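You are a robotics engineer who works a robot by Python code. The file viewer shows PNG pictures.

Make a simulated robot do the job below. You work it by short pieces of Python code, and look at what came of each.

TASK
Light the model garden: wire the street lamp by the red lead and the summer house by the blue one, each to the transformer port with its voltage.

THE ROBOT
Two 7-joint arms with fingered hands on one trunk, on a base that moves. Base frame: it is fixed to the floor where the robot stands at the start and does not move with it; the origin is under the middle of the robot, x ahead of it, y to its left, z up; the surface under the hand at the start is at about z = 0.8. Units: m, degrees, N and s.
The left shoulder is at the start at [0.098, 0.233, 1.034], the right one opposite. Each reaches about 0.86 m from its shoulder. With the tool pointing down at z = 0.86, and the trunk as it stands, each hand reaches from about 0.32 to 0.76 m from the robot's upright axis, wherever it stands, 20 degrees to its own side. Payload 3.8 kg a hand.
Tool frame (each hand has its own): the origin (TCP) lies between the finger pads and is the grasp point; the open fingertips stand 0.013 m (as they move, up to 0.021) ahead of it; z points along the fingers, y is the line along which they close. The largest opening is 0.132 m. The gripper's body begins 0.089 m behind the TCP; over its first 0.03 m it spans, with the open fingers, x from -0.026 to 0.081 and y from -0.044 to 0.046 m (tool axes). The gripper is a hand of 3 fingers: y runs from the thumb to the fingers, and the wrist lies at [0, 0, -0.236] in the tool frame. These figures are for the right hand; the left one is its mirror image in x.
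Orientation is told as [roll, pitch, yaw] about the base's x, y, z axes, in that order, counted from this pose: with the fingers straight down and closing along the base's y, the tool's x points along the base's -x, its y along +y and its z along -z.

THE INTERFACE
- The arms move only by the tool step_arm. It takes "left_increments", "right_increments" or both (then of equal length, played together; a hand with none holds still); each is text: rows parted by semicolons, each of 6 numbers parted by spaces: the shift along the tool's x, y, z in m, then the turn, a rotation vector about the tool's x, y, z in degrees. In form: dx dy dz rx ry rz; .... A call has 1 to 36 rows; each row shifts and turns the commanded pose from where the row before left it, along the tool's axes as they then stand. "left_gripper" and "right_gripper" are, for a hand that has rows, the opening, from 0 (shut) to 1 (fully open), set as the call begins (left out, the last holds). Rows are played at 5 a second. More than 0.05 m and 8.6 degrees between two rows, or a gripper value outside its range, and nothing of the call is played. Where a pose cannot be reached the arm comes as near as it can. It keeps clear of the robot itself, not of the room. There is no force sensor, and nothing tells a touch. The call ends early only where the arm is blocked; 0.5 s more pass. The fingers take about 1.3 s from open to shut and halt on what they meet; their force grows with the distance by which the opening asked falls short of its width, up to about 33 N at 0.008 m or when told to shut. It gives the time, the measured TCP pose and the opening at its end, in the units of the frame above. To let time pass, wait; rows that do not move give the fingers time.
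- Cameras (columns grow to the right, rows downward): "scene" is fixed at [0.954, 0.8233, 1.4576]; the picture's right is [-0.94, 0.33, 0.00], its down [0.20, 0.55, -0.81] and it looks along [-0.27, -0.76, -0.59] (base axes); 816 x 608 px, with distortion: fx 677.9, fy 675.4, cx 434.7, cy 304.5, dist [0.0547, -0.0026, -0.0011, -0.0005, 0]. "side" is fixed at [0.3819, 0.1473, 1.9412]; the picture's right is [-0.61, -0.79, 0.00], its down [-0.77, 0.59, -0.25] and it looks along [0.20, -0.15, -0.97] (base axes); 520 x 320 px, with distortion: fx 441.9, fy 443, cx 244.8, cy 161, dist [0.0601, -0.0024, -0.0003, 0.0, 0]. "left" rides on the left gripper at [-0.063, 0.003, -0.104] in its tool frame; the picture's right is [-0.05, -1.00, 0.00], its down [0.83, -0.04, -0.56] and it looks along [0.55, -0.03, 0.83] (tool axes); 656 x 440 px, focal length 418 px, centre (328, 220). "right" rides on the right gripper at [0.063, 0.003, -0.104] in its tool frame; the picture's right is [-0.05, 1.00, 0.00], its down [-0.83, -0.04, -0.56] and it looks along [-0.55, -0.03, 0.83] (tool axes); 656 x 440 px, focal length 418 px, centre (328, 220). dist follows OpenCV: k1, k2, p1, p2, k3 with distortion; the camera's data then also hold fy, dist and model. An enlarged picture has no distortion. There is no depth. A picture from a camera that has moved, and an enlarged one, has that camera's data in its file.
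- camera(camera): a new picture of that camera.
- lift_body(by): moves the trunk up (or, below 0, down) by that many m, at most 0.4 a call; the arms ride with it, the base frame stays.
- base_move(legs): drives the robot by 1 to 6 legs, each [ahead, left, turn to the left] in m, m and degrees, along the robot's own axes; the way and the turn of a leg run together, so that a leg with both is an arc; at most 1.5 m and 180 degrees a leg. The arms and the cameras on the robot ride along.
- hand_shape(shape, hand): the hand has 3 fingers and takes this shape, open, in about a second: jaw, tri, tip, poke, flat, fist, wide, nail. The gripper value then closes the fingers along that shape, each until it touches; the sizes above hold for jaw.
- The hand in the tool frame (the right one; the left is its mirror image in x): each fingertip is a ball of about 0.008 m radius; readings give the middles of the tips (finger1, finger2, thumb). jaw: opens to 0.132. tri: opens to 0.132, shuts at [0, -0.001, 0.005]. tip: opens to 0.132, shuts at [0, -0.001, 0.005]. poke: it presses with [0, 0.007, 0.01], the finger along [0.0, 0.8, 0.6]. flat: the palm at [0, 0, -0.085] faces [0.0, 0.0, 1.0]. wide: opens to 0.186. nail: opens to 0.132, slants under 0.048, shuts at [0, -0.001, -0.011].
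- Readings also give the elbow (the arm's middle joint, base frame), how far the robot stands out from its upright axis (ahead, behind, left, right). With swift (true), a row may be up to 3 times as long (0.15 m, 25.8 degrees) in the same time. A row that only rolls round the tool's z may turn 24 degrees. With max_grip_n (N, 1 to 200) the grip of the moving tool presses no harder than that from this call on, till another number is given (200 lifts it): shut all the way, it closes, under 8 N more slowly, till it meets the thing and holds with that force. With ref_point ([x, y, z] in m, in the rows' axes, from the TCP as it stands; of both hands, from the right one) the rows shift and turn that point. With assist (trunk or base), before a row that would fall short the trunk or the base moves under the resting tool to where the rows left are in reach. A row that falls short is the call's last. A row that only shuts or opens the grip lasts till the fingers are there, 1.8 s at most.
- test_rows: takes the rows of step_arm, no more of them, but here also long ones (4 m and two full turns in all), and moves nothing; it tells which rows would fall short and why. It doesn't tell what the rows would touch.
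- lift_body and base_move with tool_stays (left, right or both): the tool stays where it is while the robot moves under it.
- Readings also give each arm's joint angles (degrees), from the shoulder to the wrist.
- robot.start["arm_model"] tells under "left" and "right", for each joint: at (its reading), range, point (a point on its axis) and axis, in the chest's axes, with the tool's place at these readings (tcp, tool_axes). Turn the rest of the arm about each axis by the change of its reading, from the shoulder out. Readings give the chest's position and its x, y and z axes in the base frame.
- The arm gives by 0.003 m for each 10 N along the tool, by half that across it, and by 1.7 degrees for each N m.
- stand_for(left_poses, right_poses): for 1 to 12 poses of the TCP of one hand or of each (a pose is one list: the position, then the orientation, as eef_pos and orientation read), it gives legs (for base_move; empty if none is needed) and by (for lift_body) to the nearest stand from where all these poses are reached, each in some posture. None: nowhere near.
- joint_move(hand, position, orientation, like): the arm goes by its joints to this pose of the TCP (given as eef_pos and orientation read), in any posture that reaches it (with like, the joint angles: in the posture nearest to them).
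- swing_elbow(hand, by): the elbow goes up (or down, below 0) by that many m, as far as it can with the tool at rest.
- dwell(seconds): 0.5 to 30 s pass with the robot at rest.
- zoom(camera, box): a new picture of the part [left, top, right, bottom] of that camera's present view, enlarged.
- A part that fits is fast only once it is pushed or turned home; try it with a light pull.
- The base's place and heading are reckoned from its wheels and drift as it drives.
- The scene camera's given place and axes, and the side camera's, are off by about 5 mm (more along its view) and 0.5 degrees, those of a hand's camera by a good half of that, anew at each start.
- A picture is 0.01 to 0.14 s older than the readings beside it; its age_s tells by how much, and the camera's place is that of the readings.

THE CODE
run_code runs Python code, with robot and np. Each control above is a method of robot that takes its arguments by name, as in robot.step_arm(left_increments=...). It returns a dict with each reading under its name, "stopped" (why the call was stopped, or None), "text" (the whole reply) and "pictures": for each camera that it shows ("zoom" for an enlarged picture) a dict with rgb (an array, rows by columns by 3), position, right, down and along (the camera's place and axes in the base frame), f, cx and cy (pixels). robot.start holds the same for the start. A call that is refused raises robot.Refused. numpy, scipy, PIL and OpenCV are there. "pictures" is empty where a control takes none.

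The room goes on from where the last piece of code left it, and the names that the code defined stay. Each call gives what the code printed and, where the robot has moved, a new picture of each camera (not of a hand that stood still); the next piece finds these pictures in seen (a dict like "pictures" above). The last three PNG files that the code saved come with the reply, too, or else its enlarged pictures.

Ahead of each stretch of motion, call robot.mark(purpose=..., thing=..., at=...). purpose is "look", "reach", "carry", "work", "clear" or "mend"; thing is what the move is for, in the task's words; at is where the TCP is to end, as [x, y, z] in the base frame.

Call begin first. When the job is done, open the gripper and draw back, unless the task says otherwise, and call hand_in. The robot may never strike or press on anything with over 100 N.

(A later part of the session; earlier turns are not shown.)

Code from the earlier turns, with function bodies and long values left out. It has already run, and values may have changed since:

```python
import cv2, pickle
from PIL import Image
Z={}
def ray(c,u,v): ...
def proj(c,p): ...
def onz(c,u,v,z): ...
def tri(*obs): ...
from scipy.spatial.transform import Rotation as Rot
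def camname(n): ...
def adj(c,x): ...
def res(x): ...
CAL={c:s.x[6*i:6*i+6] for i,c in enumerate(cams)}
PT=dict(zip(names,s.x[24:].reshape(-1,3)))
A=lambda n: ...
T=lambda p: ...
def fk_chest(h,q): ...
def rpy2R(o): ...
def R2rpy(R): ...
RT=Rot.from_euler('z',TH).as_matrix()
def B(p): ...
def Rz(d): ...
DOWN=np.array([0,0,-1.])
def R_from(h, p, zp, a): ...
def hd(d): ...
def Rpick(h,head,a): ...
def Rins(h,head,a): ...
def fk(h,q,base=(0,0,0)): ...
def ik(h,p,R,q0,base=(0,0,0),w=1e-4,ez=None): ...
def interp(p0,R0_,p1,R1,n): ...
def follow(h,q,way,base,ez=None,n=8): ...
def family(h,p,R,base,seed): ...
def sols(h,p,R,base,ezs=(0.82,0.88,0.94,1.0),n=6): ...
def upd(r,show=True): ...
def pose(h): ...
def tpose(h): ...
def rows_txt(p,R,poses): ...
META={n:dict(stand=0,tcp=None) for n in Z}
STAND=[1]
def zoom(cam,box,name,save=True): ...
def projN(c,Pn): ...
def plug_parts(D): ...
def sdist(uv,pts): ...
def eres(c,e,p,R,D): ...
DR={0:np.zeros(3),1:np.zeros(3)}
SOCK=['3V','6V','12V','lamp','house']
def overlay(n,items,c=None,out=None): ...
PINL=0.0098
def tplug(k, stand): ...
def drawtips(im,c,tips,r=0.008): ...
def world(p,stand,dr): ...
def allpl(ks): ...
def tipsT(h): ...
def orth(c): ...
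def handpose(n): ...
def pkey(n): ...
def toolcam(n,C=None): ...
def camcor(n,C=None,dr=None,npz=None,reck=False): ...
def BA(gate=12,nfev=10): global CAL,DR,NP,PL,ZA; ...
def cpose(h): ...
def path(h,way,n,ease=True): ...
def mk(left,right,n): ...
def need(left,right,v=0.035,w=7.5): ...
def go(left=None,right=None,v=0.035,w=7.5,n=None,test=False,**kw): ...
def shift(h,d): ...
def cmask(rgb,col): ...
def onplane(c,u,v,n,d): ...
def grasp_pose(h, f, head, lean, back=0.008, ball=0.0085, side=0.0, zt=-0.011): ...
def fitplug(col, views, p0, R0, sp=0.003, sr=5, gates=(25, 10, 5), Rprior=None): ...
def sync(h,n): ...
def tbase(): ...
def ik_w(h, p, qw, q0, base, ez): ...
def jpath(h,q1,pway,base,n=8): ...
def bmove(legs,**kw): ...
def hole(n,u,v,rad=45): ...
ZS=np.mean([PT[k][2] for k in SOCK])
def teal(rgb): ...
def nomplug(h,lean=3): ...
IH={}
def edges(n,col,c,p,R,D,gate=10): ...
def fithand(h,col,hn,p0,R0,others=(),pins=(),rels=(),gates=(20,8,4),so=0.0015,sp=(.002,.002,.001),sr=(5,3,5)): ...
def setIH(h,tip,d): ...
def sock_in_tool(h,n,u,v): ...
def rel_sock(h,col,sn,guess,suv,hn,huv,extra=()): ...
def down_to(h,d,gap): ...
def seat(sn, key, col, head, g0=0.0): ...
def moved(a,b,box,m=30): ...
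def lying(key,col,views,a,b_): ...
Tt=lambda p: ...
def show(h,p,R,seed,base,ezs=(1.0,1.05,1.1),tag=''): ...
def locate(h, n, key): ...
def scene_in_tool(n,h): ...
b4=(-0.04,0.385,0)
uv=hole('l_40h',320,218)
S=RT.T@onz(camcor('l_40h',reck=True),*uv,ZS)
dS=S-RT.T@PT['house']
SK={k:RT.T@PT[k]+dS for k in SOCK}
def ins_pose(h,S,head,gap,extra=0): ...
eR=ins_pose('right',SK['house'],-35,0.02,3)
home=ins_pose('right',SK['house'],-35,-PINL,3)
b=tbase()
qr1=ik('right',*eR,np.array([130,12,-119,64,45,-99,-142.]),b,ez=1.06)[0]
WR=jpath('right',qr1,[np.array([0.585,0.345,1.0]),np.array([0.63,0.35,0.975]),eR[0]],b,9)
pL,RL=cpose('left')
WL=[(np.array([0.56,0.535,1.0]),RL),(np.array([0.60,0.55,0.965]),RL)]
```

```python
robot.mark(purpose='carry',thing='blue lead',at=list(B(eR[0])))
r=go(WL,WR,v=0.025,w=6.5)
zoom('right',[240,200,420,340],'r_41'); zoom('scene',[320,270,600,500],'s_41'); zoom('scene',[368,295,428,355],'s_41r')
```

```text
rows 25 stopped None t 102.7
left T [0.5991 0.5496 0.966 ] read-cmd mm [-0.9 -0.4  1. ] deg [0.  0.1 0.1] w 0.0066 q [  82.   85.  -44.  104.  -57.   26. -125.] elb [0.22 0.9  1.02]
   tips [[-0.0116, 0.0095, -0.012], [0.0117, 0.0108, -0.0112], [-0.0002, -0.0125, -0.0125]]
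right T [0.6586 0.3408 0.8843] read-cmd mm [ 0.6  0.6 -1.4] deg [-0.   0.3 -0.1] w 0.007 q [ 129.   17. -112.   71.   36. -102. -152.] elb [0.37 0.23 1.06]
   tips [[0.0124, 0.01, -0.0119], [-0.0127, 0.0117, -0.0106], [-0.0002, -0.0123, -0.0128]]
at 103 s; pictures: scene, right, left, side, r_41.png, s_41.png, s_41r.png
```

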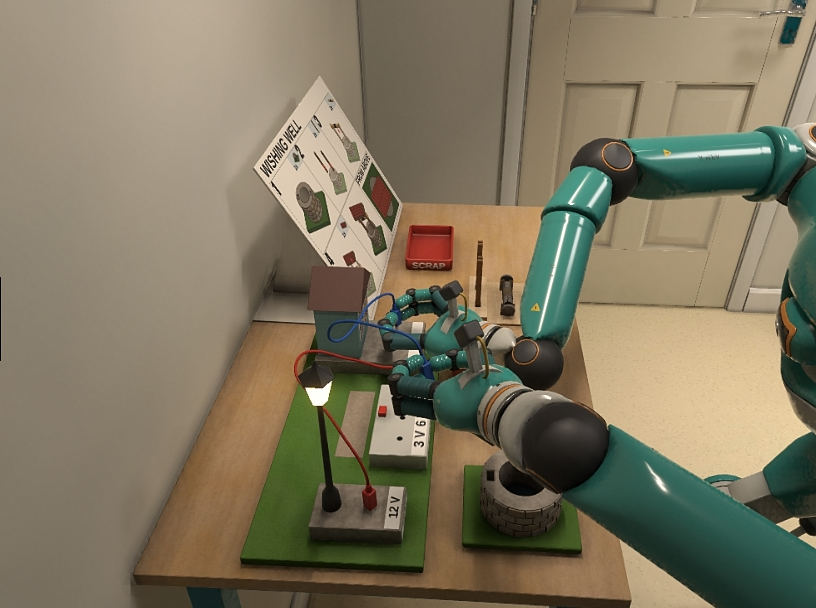

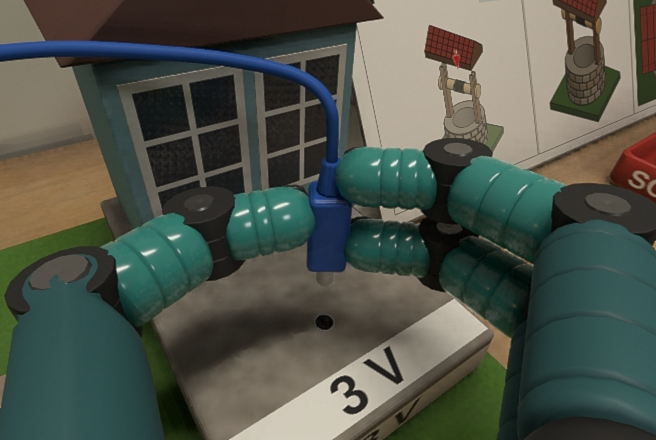

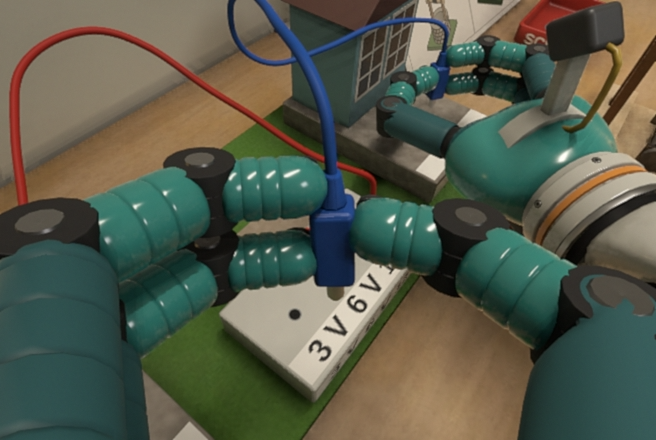

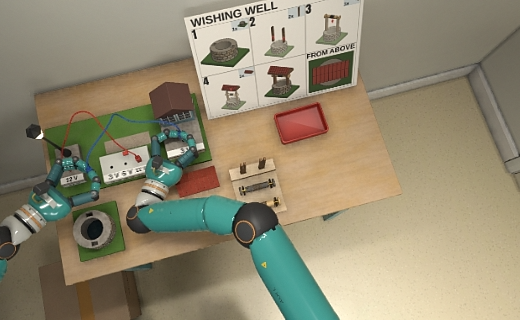

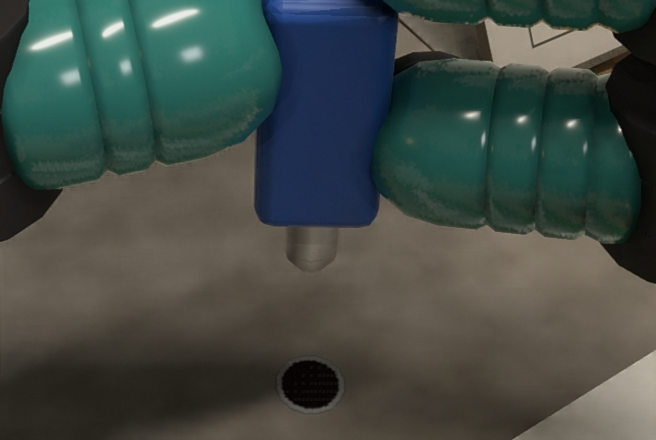

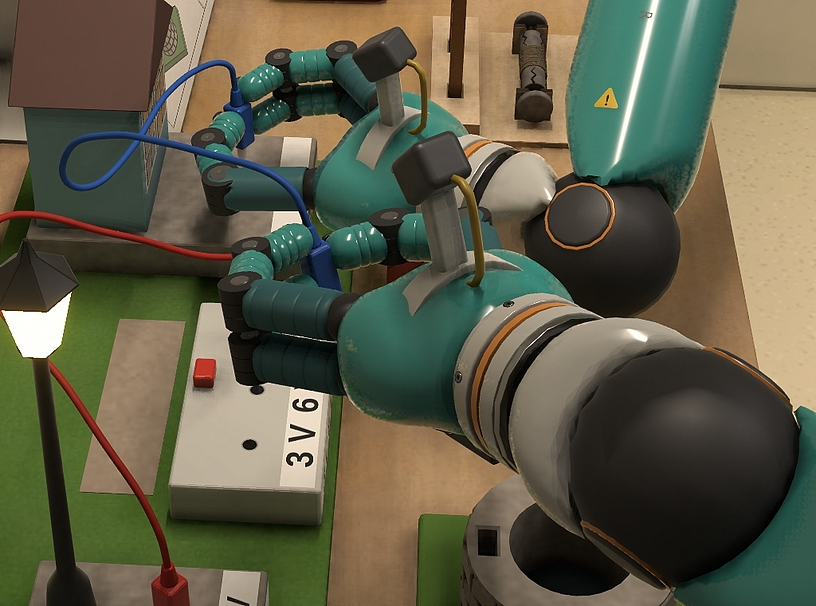

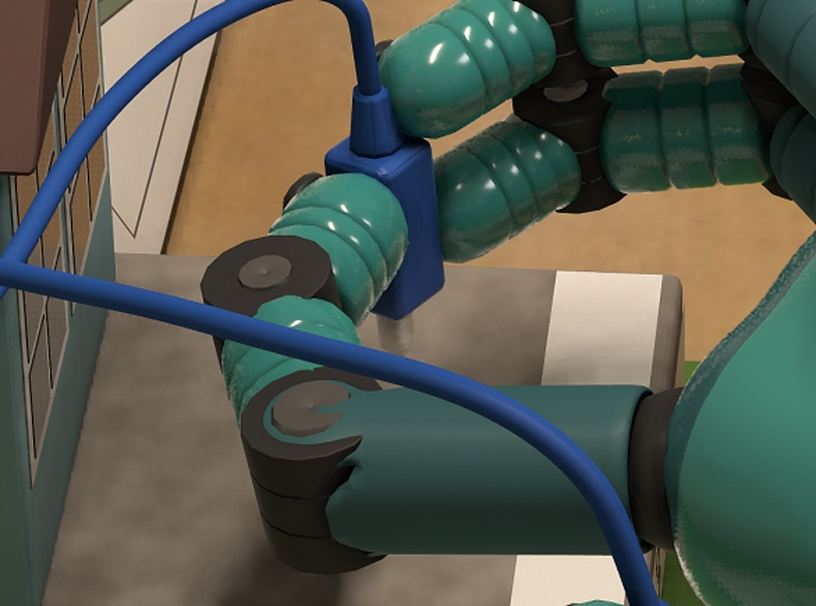

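```python
import inspect
print(proj(camcor('s_41r'),PT['house']))
print(META['s_41r'] if 's_41r' in META else None)
```

```text
[404.7615 462.2004]
{'stand': 4, 'tcp': None, 'poses': {'left': (array([0.7657, 0.2733, 0.966 ]), array([[-0.0644,  0.9738,  0.218 ],
       [ 0.3056,  0.2272, -0.9246],
       [-0.95  ,  0.0071, -0.3123]])), 'right': (array([0.7393, 0.0578, 0.8843]), array([[ 0.1526, -0.8361,  0.5269],
       [-0.0415, -0.5381, -0.8419],
       [ 0.9874,  0.1066, -0.1168]]))}, 'tips': {'left': array([[-0.0116,  0.0095, -0.012 ],
       [ 0.0117,  0.0108, -0.0112],
       [-0.0002, -0.0125, -0.0125]]), 'right': array([[ 0.0124,  0.01  , -0.0119],
       [-0.0127,  0.0117, -0.0106],
       [-0.0002, -0.0123, -0.0128]])}}
at 103 s; pictures: none, as the robot has not moved
```

View /tmp/s_41r.png

```text
The path /tmp/s_41r.png does not exist. Please provide a valid path.
```

```python
from PIL import Image
import os
print(os.getcwd())
c0=scene_in_tool('s_41r','right')
im=overlay('s_41r',[IH['right']],c0)
u,v=proj(camcor('s_41r'),PT['house'])
cv2.circle(im,(int(u),int(v)),4,(255,0,255),-1)
Image.fromarray(im).save('ov_s_41r.png')
Image.fromarray(Z['r_41']['rgb']).save('r_41_v.png')
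```

```text
/workdir/runs/start0
at 103 s; pictures: ov_s_41r.png, r_41_v.png
```

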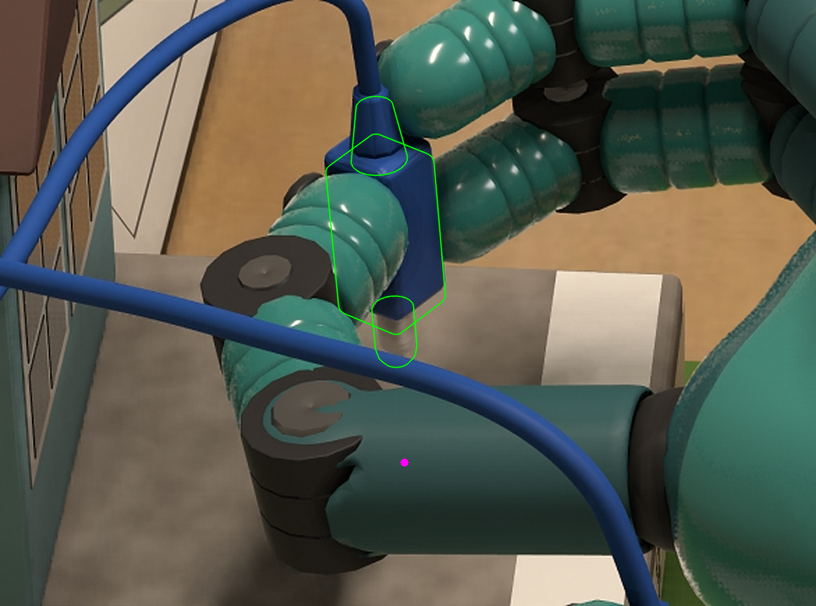

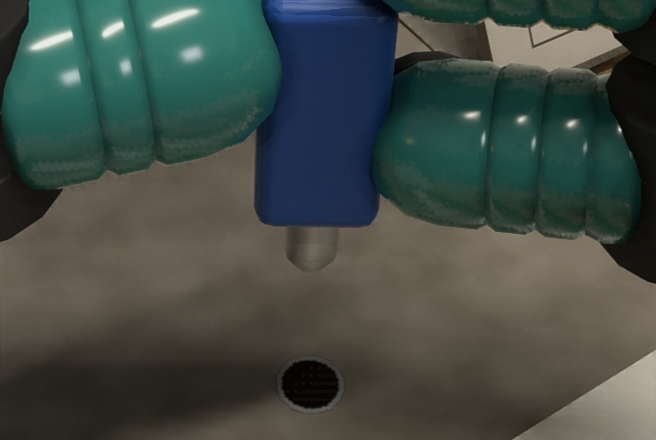

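```python
suv=proj(camcor('s_41r'),PT['house'])
huv=hole('r_41',311,384,60); print(huv)
dR=rel_sock('right','B','s_41r',(0,-10),suv,'r_41',huv)
print(sock_in_tool('right','r_41',*huv))
p,R=cpose('right'); pp,Q=IH['right']; tip=p+R@(pp+PINL*Q[:,0]); print('tip',tip,'SK',SK['house'],(SK['house']-tip)*1000,'pin dir',R@Q[:,0])
```

```text
[309.9359 384.1745]
right offset px [ -1.6 -12.9] 99 S [-0.0506 -0.0044 -0.0044] [0.0001, 0.0001] hole - tip (table) mm [ -0.65  -0.37 -20.83]
right hole px [309.9286 384.1645] in tool [-0.0492 -0.0043 -0.0058] hole - tip (table axes) mm [ -1.62   0.37 -19.35] TCP z 0.8850241333461653
(array([-0.0492, -0.0043, -0.0058]), array([309.9286, 384.1645]))
tip [0.6498 0.3456 0.8567] SK [0.6498 0.3456 0.8367] [  0.   0. -20.] pin dir [-0.0429  0.03   -0.9986]
at 103 s; pictures: ov_s_41r.png
```

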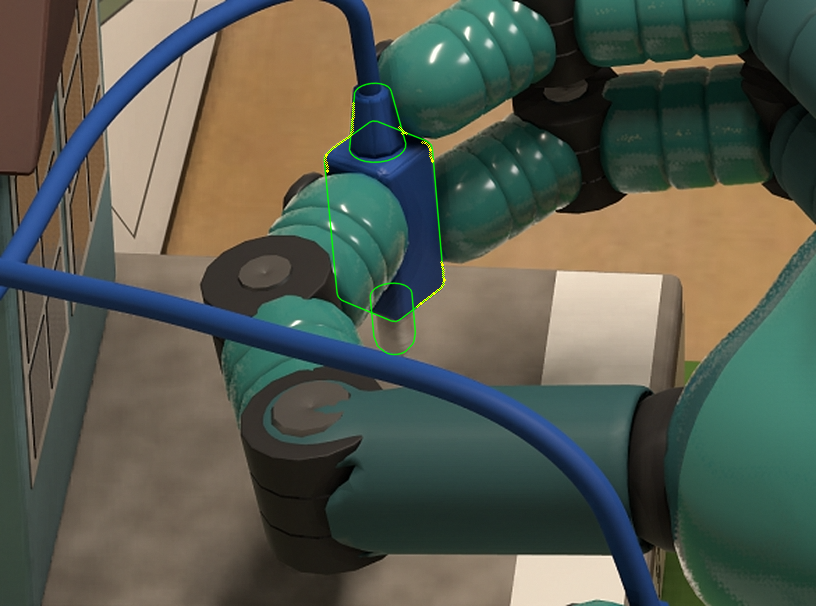

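```python
zoom('scene',[330,210,630,434],'s_42w')
c=Z['s_42w']
ps=proj(adj(dict(robot.start['pictures']['side']),CAL['side']),B([0.57,0.40,0.84])); print(ps)
zoom('side',[ps[0]-65,ps[1]-40,ps[0]+65,ps[1]+40],'d_42w')
zoom('right',[0,0,656,440],'r_42w')
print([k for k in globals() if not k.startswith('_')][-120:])
```

```text
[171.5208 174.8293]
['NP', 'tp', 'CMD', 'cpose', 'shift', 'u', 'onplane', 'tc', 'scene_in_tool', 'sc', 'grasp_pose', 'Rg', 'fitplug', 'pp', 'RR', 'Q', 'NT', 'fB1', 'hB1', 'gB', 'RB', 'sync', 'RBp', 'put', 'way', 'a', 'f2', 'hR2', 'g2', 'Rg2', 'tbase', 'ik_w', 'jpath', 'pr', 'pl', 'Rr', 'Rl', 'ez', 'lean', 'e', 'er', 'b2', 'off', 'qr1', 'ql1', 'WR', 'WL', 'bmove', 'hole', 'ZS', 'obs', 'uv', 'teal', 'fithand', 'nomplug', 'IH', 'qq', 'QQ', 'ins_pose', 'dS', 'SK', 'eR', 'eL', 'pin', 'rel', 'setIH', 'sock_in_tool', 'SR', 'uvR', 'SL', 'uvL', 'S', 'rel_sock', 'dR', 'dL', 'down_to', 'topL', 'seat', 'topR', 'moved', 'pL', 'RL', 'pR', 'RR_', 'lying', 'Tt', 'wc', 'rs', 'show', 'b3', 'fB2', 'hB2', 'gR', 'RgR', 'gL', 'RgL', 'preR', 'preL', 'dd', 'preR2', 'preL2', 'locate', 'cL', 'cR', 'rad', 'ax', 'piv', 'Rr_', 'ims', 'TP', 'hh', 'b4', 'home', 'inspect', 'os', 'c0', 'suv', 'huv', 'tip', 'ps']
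at 103 s; pictures: s_42w.png, d_42w.png, r_42w.png
```

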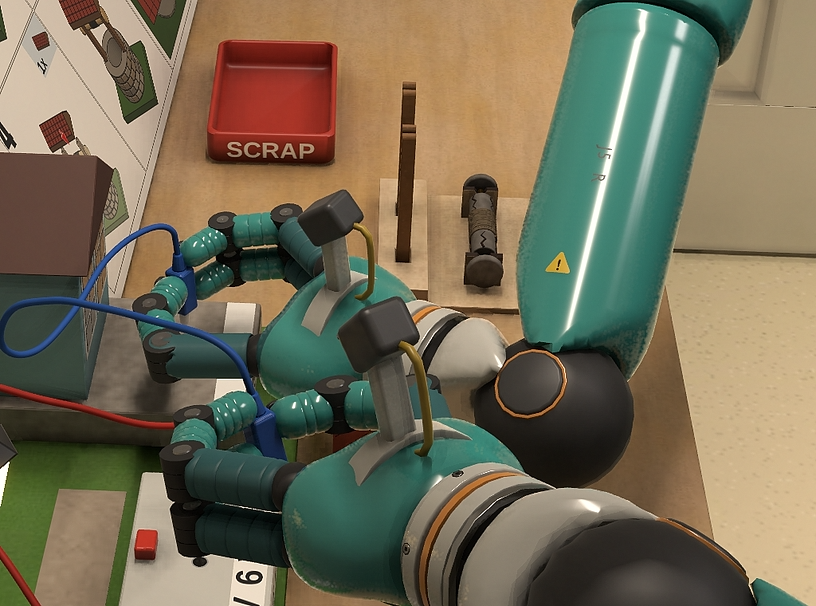

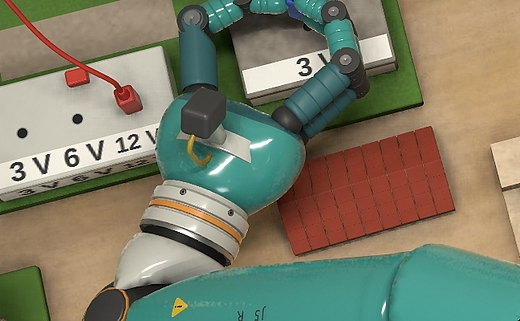

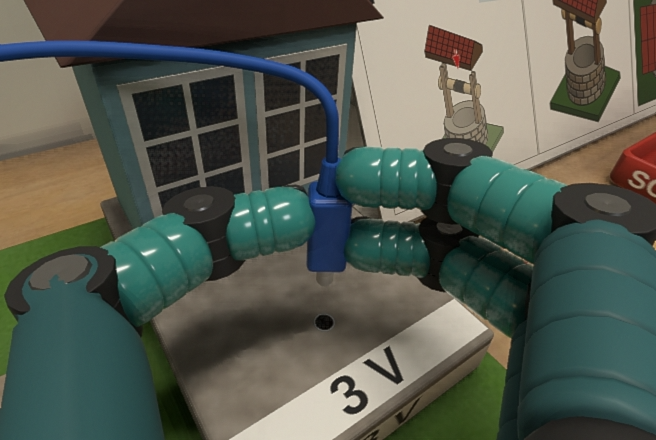

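```python
zoom('left',[0,0,656,440],'l_42w')
zoom('scene',[380,280,700,518],'s_42x')
p,R=cpose('right'); print(R.round(3))
for q in [(-0.051,0,-0.106),(-0.051,0,-0.135),(-0.051,0.015,-0.106),(-0.028,0.044,-0.10),(-0.028,-0.044,-0.10)]:
    print(q,(p+R@np.array(q)+[0,0,-0.031]).round(3))
```

```text
[[ 0.152 -0.561  0.814]
 [ 0.021 -0.821 -0.57 ]
 [ 0.988  0.104 -0.113]]
(-0.051, 0, -0.106) [0.564 0.4   0.816]
(-0.051, 0, -0.135) [0.54  0.416 0.82 ]
(-0.051, 0.015, -0.106) [0.556 0.387 0.818]
(-0.028, 0.044, -0.1) [0.548 0.36  0.843]
(-0.028, -0.044, -0.1) [0.597 0.433 0.834]
at 103 s; pictures: l_42w.png, s_42x.png
```

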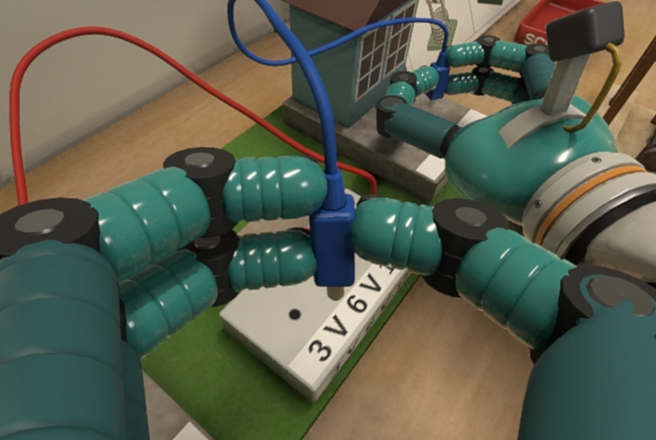

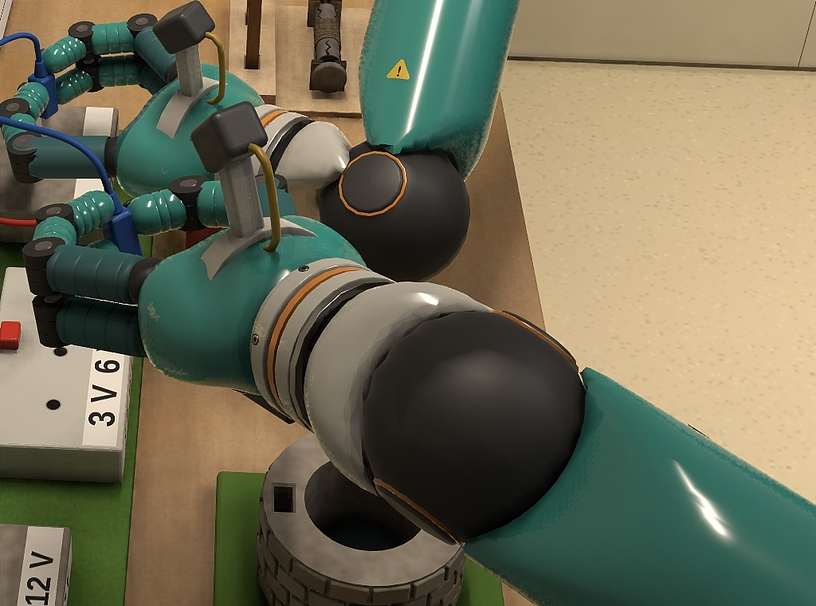

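```python
print(list(Z.keys()))
# which stored scene/side/hand pictures see the -x (under) side of a hand best?
res=[]
for n in Z:
    if n not in META or 'poses' not in META[n]: continue
    for h in('left','right'):
        if camname(n)==h: continue
        try: c=scene_in_tool(n,h)
        except Exception as e: continue
        s=-1 if h=='right' else 1
        q=np.array([s*0.045,0,-0.12]); d=c['position']-q; dist=np.linalg.norm(d); d/=dist
        if (q-c['position'])@c['along']<0.05: continue
        u,v=proj(c,q); H,W=Z[n]['rgb'].shape[:2]
        if 0<u<W and 0<v<H: res.append((round(s*d[0],2),n,h,round(u),round(v),round(c['f']/dist/1000,2),d.round(2)))
for r_ in sorted(res,key=lambda x:-x[0])[:20]: print(r_)
```

```text
['s_trans', 's_leads', 'd_garden', 'r_blue', 'r_red', 'd_leads', 's_lamp', 's_house', 'd_trans', 's_hands', 's_kit', 'd_hand', 'l_red', 'd_redplugs', 'd_blueplugs', 'r_red2', 'r_blue2', 's_red2', 'scene', 'right', 'left', 'side', 'd_floor', 's_floor', 'l_1', 'r_1', 'r_2', 's_2', 'l_2', 'l_2b', 'd_2', 'r_3', 's_3', 's_4', 'r_4', 's_5', 'r_5', 's_6', 'r_6', 's_7', 'r_7', 's_8', 'r_8', 's_9', 'r_9', 's_10', 'r_10', 'l_11', 'd_11', 's_11', 's_11b', 'l_12', 's_12', 'l_13', 's_14', 'l_15', 's_15', 'l_16', 's_16', 'l_17', 's_17', 'l_18', 's_18', 'l_19', 's_19', 's_20', 's_20b', 's_21', 'r_22', 'l_22', 'r_22h', 'l_22h', 's_22r', 's_22l', 'd_22l', 'd_22r', 'r_23', 'l_23', 's_23', 's_23r', 's_23l', 'r_24', 'l_24', 's_24r', 's_24l', 'l_25', 's_25l', 'l_26', 's_26l', 'r_27', 's_27r', 's_27l', 'l_27', 's_28r', 's_28l', 'r_28', 'l_28', 's_29r', 's_29l', 'r_29', 'l_29', 'r_30', 'l_30', 's_31', 's_32r', 's_32b', 'd_32b', 's_32b2', 's_32b1', 'd_32b2', 'd_32b1', 'd_32roof', 'd_32well', 's_33l', 'r_33', 'l_33', 'l_34', 'r_34', 's_34', 'l_35', 'r_35', 's_35', 'l_36',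 'r_36', 's_36', 'l_37', 'r_37', 's_37r', 's_37l', 's_38', 'd_38', 's_39', 'd_39', 'l_39', 'r_39', 'r_39x', 's_39r', 'l_40h', 'r_40', 'r_41', 's_41', 's_41r', 's_42w', 'd_42w', 'r_42w', 'l_42w', 's_42x']
(np.float64(0.91), 's_2', 'right', 437, 79, np.float64(3.25), array([-0.91, -0.21, -0.35]))
(np.float64(0.91), 's_19', 'left', 487, 107, np.float64(2.98), array([ 0.91,  0.13, -0.38]))
(np.float64(0.88), 's_8', 'right', 461, 1, np.float64(5.02), array([-0.88, -0.22, -0.41]))
(np.float64(0.88), 's_9', 'right', 455, 11, np.float64(5.03), array([-0.88, -0.22, -0.41]))
(np.float64(0.42), 'd_11', 'left', 316, 55, np.float64(1.0), array([ 0.42,  0.13, -0.9 ]))
(np.float64(0.42), 'd_11', 'right', 476, 167, np.float64(0.98), array([-0.42, -0.26, -0.87]))
(np.float64(0.38), 's_14', 'left', 718, 35, np.float64(2.41), array([ 0.38,  0.83, -0.4 ]))
(np.float64(0.31), 's_20', 'right', 439, 127, np.float64(1.39), array([-0.31, -0.94,  0.14]))
(np.float64(0.31), 's_20b', 'right', 601, 355, np.float64(3.21), array([-0.31, -0.94,  0.14]))
(np.float64(0.28), 'd_2', 'right', 207, 144, np.float64(2.18), array([-0.28,  0.14, -0.95]))
(np.float64(0.12), 's_21', 'right', 653, 42, np.float64(1.4), array([-0.12, -0.98,  0.15]))
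(np.float64(0.03), 'd_38', 'left', 218, 212, np.float64(0.9), array([ 0.03, -0.61, -0.79]))
(np.float64(-0.08), 's_20', 'left', 346, 363, np.float64(1.79), array([-0.08,  0.55, -0.83]))
(np.float64(-0.18), 's_39', 'left', 397, 364, np.float64(1.67), array([-0.18,  0.55, -0.81]))
(np.float64(-0.38), 's_21', 'left', 612, 384, np.float64(1.94), array([-0.38,  0.58, -0.72]))
(np.float64(-0.45), 's_39', 'right', 358, 155, np.float64(1.24), array([ 0.45, -0.47,  0.76]))
(np.float64(-0.45), 's_39r', 'right', 723, 236, np.float64(5.73), array([ 0.45, -0.47,  0.76]))
(np.float64(-0.52), 's_38', 'left', 440, 209, np.float64(1.61), array([-0.52,  0.2 , -0.83]))
(np.float64(-0.52), 's_41', 'left', 487, 448, np.float64(2.61), array([-0.52,  0.45, -0.73]))
(np.float64(-0.52), 's_42x', 'left', 283, 408, np.float64(2.53), array([-0.52,  0.45, -0.73]))
at 103 s; pictures: none, as the robot has not moved
```

```python
for n,h in (('s_2','right'),('s_19','left'),('s_20b','right')):
    im=Z[n]['rgb'].copy(); c=scene_in_tool(n,h); s=-1 if h=='right' else 1
    for y in (-0.03,-0.015,0,0.015,0.03):
        for z in (-0.106,-0.135):
            u,v=proj(c,np.array([s*0.051,y,z])); cv2.circle(im,(int(u),int(v)),3,(255,0,255),-1)
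    Image.fromarray(im).save('chk_'+n+'.png')
```

```text
at 103 s; pictures: chk_s_2.png, chk_s_19.png, chk_s_20b.png
```

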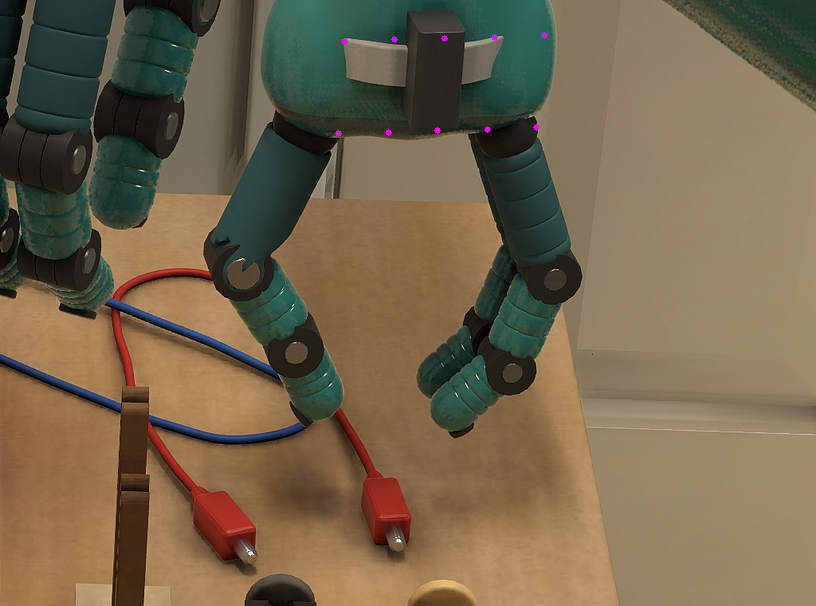

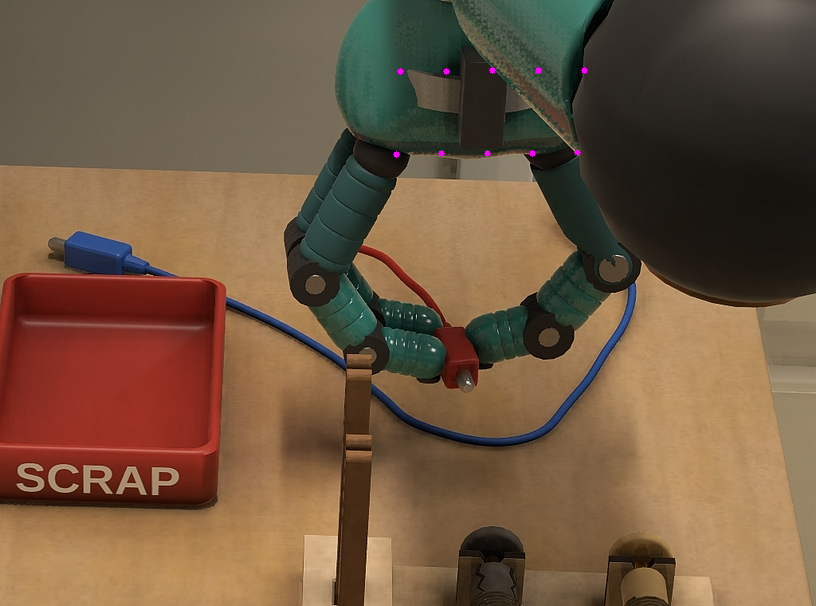

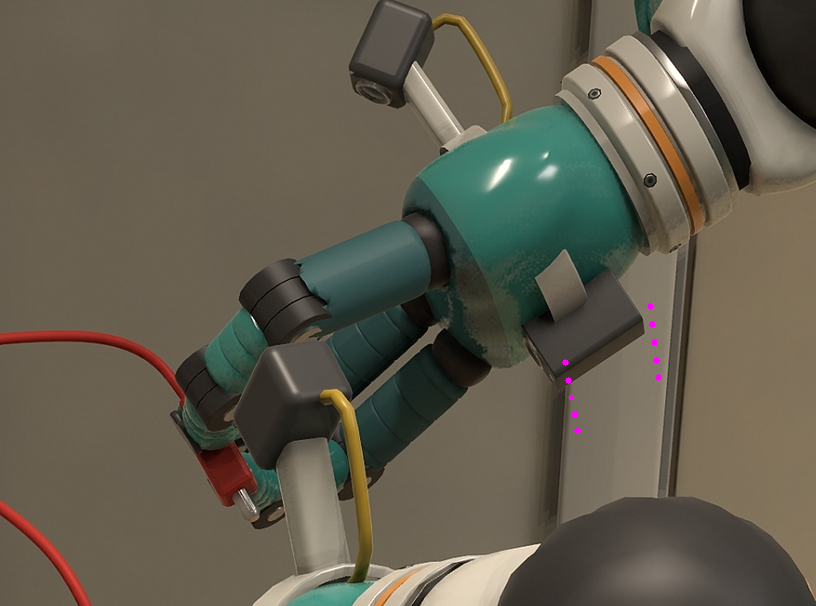

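```python
way=down_to('right',dR,0.002)
robot.mark(purpose='carry',thing='blue lead plug to the summer house socket',at=list(B(way[-1][0])))
r=go(right=way,v=0.005)
zoom('right',[270,190,390,350],'r_43'); zoom('scene',[368,300,428,360],'s_43r')
```

```text
rows 5 stopped None t 104.0
right T [0.6559 0.338  0.8663] read-cmd mm [-1.5 -1.8 -0.6] deg [0.1 0.2 0. ] w 0.007 q [ 127.   16. -112.   70.   36. -102. -151.] elb [0.37 0.23 1.05]
   tips [[0.0124, 0.01, -0.0119], [-0.0127, 0.0117, -0.0106], [-0.0002, -0.0123, -0.0128]]
at 104 s; pictures: scene, right, side, r_43.png, s_43r.png
```

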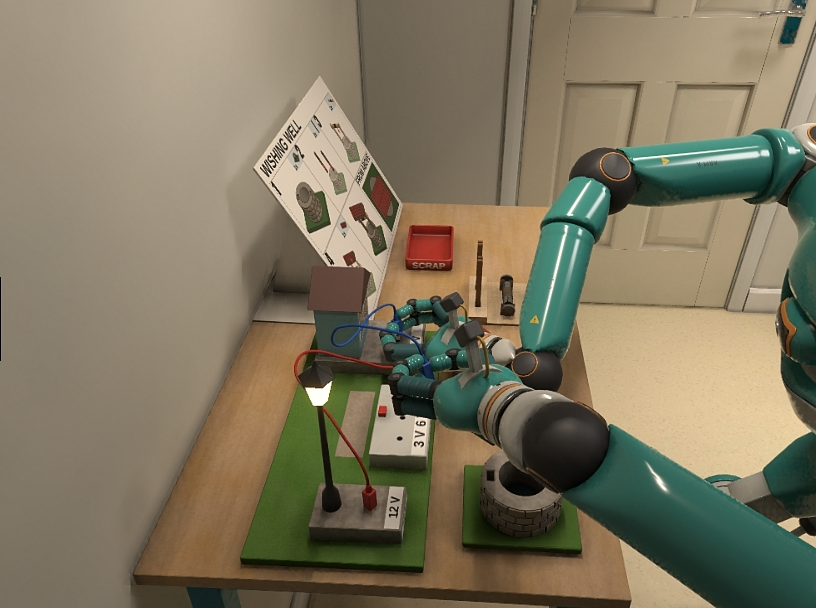

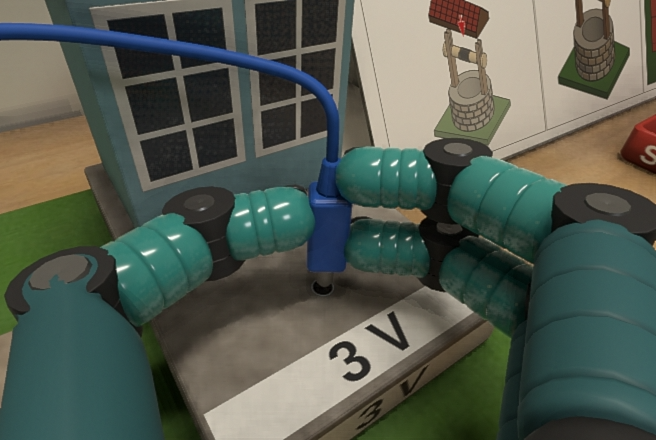

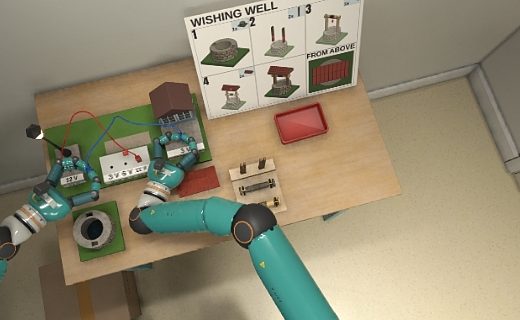

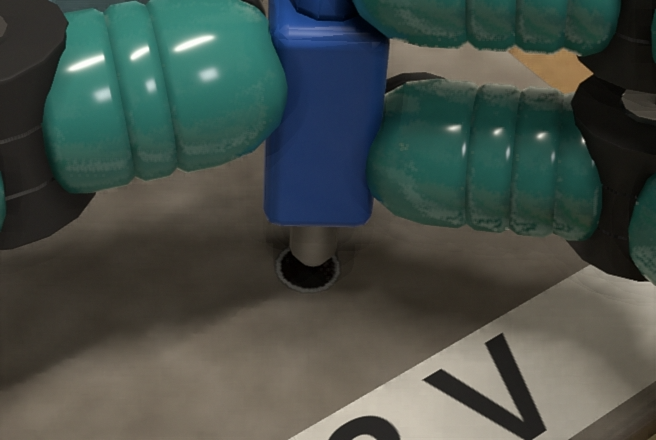

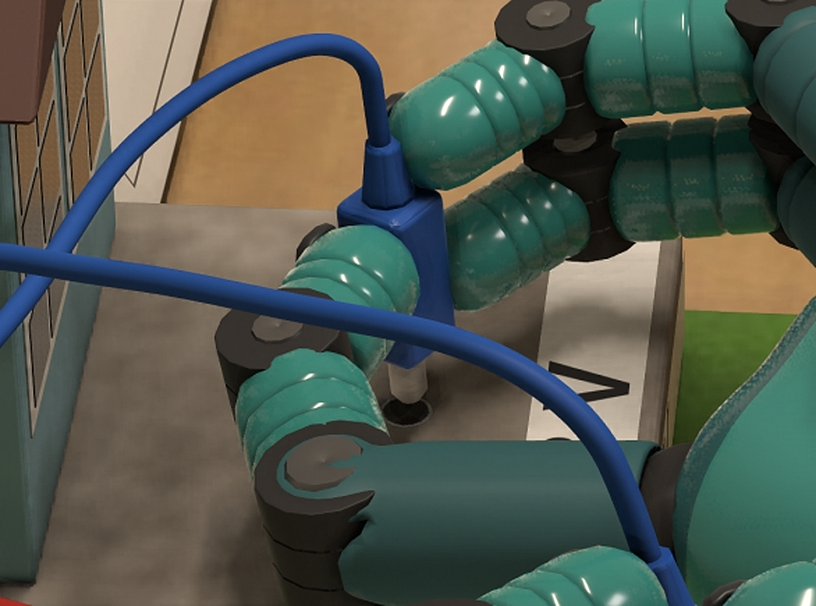

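```python
print(proj(camcor('s_43r'),PT['house']))
c0=scene_in_tool('s_43r','right'); pp,Q=IH['right']; print(proj(c0,pp+PINL*Q[:,0]), proj(toolcam('r_43'),pp+PINL*Q[:,0]))
g=np.array([408,403])-proj(c0,pp+PINL*Q[:,0]); print(g)
dR=rel_sock('right','B','s_43r',g,(407,412),'r_43',(307.5,268.5))
im=cv2.resize(Z['s_43r']['rgb'][330:450,340:480],None,fx=5,fy=5,interpolation=cv2.INTER_CUBIC); Image.fromarray(im).save('a.png')
im=cv2.resize(Z['r_43']['rgb'][200:320,240:380],None,fx=5,fy=5,interpolation=cv2.INTER_CUBIC); Image.fromarray(im).save('b.png')
```

```text
[404.7615 411.2004]
[421.5508 399.6047] [314.7692 254.8362]
[-13.5508   3.3953]
right offset px [-14.7  -1. ] 81 S [-0.0316 -0.0039 -0.0069] [0.0001, 0.0001] hole - tip (table) mm [-0.04  0.98 -1.74]
at 104 s; pictures: ov_s_43r.png, a.png, b.png
```

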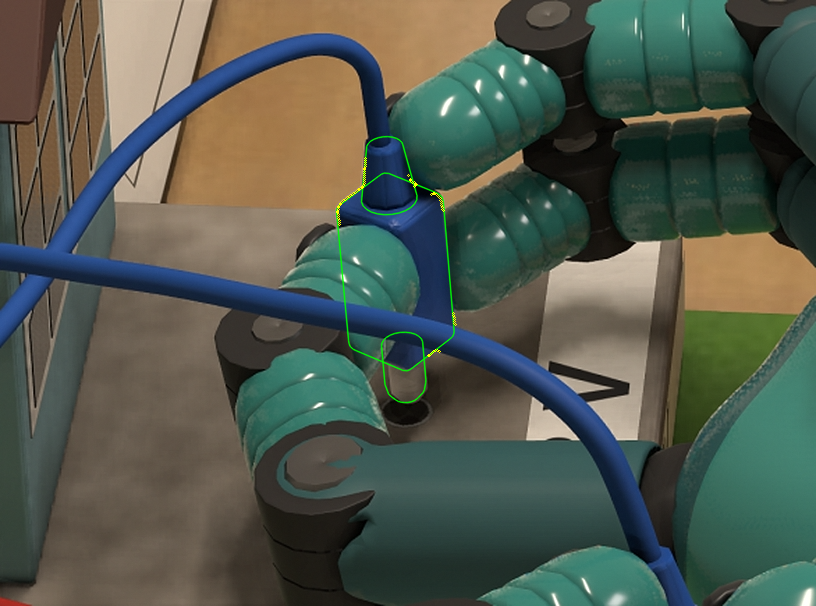

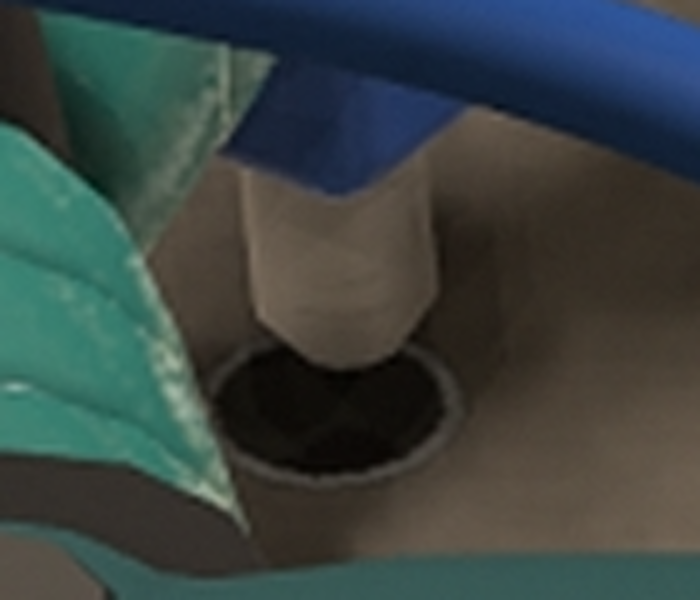

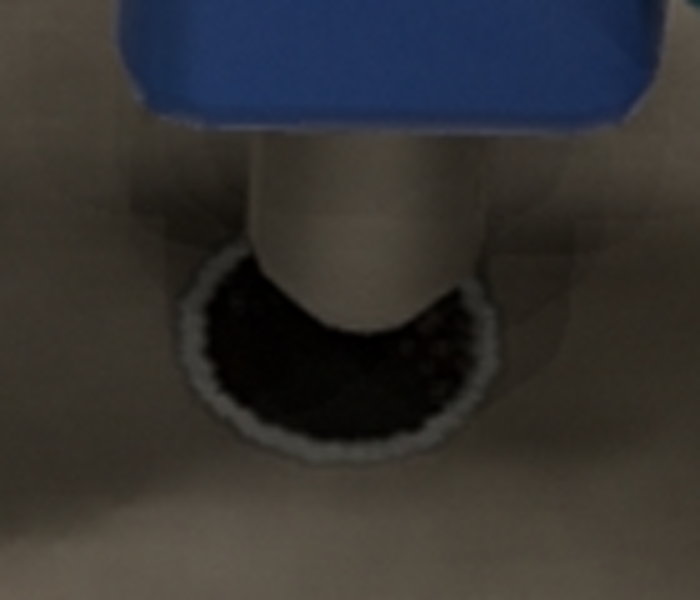

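```python
p,R=cpose('right'); d=np.array([0.0002,0.0009,-0.0017]); topH=p+d
way=[(topH+[0,0,.0005],R),(topH-[0,0,.0135],R)]
robot.mark(purpose='work',thing='blue lead plug into the summer house socket',at=list(B(way[-1][0])))
r=go(right=way,v=0.003,right_gripper=0.0,max_grip_n=24)
zoom('right',[270,190,390,350],'r_44'); zoom('scene',[368,300,428,360],'s_44r')
```

```text
rows 7 stopped None t 105.8
right T [0.6573 0.3409 0.8549] read-cmd mm [-0.2  0.2  3.2] deg [ 0.1 -0.1 -0.1] w 0.0052 q [ 126.   15. -112.   69.   35. -102. -150.] elb [0.37 0.24 1.03]
   tips [[0.0117, 0.0089, -0.012], [-0.0127, 0.0117, -0.0106], [0.0003, -0.0109, -0.0122]]
at 106 s; pictures: scene, right, side, r_44.png, s_44r.png
```

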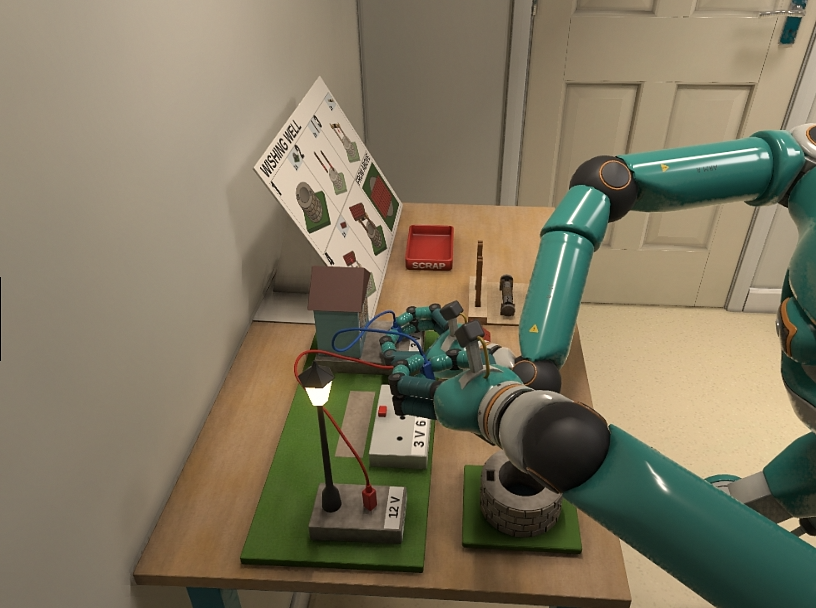

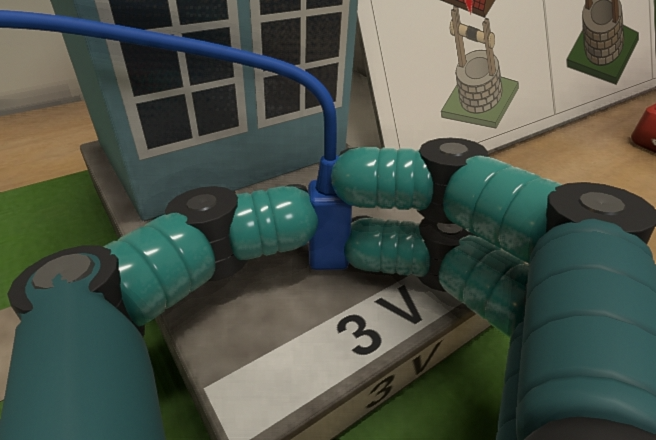

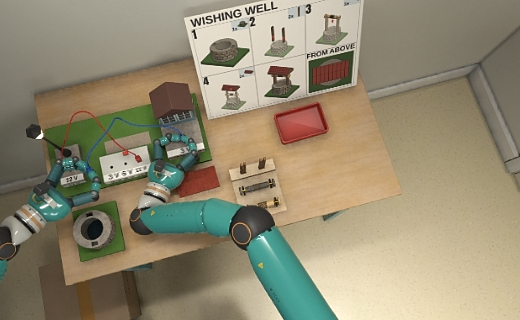

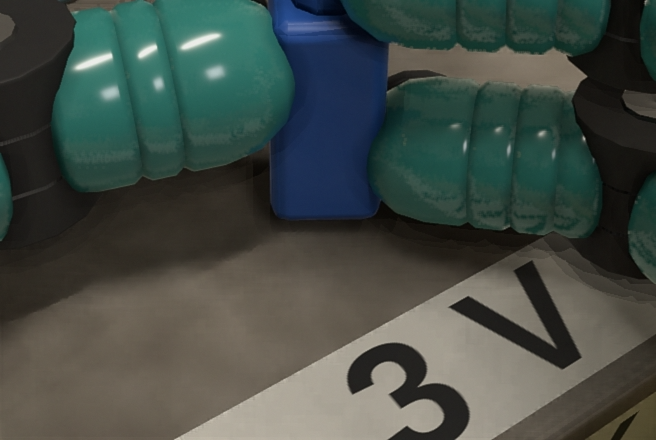

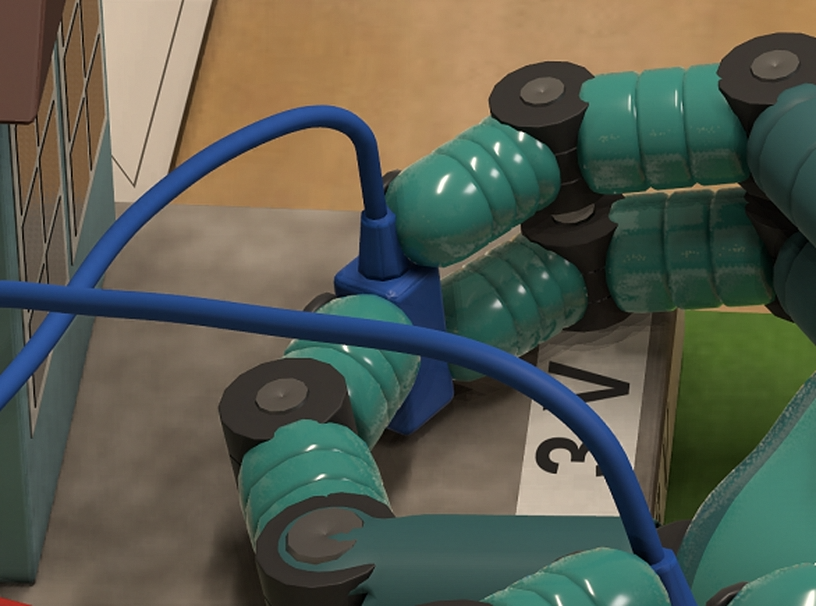

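```python
way=shift('right',[0,0,-0.003])
robot.mark(purpose='work',thing='press the blue plug home in the summer house socket',at=list(B(way[-1][0])))
r=go(right=way,n=2)
zoom('right',[270,190,390,350],'r_45'); zoom('scene',[368,300,428,360],'s_45r')
print('plug base',moved('s_44r','s_45r',(385,385,460,440)),'relief',moved('s_44r','s_45r',(335,200,400,290)),'thumb',moved('s_44r','s_45r',(220,355,350,450)))
```

```text
rows 2 stopped None t 106.3
right T [0.6573 0.3409 0.8545] read-cmd mm [-0.2  0.2  5.8] deg [ 0.1 -0.3  0. ] w 0.0052 q [ 125.   15. -113.   68.   35. -102. -150.] elb [0.37 0.24 1.03]
   tips [[0.0117, 0.0089, -0.012], [-0.0127, 0.0117, -0.0106], [0.0003, -0.0109, -0.0122]]
plug base (np.int64(0), np.int64(2), 0.98) relief (np.int64(1), np.int64(1), 1.0) thumb (np.int64(0), np.int64(2), 0.99)
at 106 s; pictures: scene, side, r_45.png, s_45r.png
```

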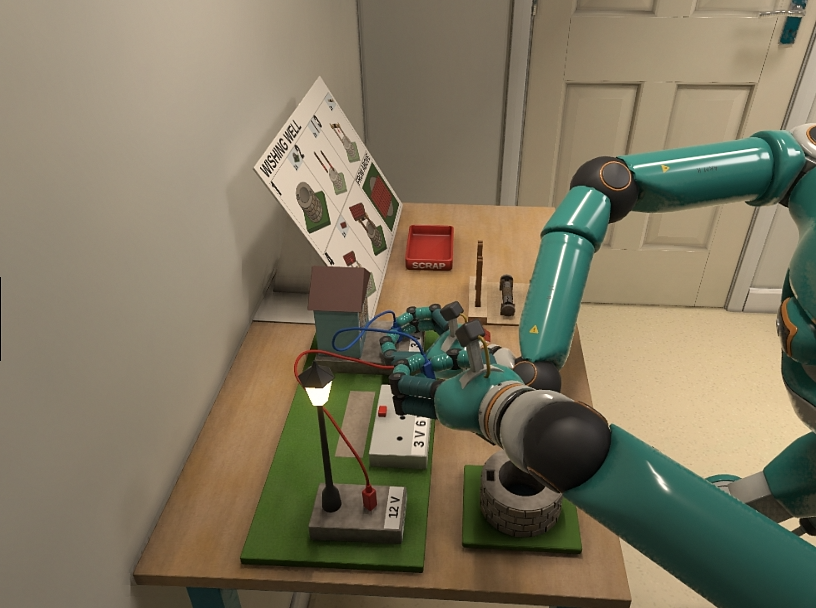

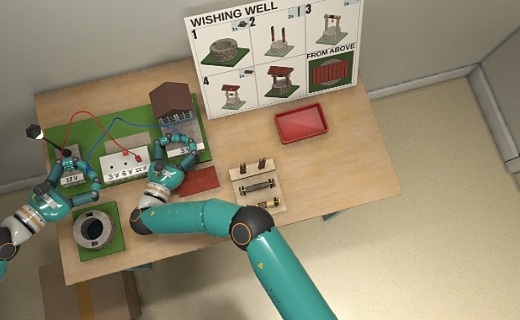

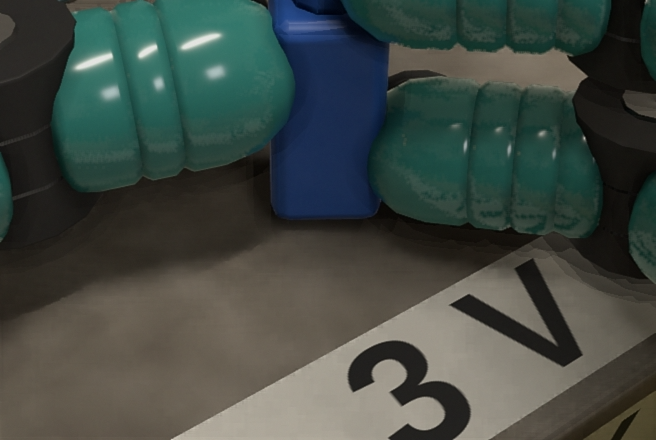

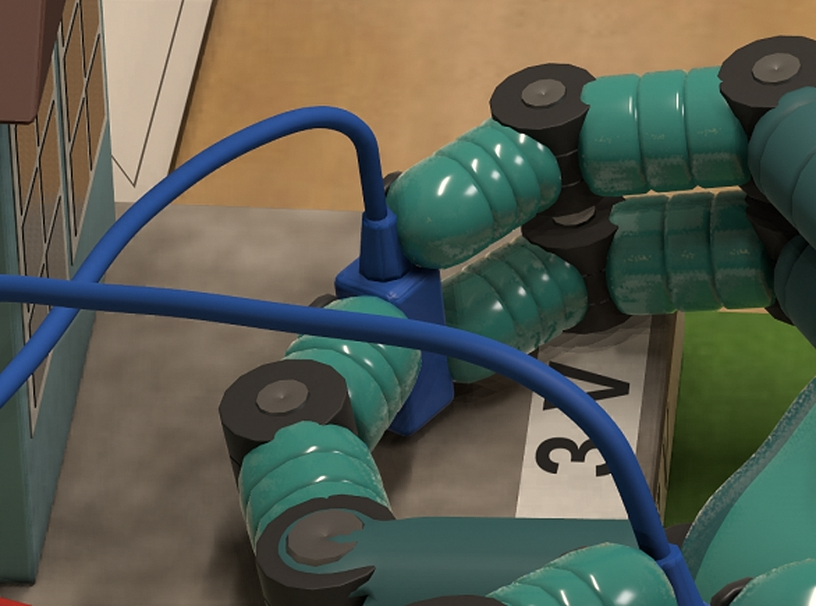

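```python
way=shift('right',[0,0,0.0072])
robot.mark(purpose='work',thing='light pull on the blue plug in the summer house socket',at=list(B(way[-1][0])))
r=go(right=way,n=3)
zoom('right',[270,190,390,350],'r_46'); zoom('scene',[368,300,428,360],'s_46r')
print('plug base',moved('s_45r','s_46r',(385,385,460,440)),'relief',moved('s_45r','s_46r',(335,200,400,290)),'thumb',moved('s_45r','s_46r',(220,355,350,450)))
```

```text
rows 3 stopped None t 107.1
right T [0.6571 0.341  0.8547] read-cmd mm [-0.5  0.2 -1.2] deg [0.1 0.3 0. ] w 0.0051 q [ 126.   15. -112.   69.   35. -102. -150.] elb [0.37 0.24 1.04]
   tips [[0.0117, 0.0089, -0.012], [-0.0127, 0.0117, -0.0106], [0.0003, -0.0109, -0.0122]]
plug base (np.int64(1), np.int64(0), 0.99) relief (np.int64(1), np.int64(1), 0.99) thumb (np.int64(1), np.int64(1), 0.99)
at 107 s; pictures: scene, side, r_46.png, s_46r.png
```

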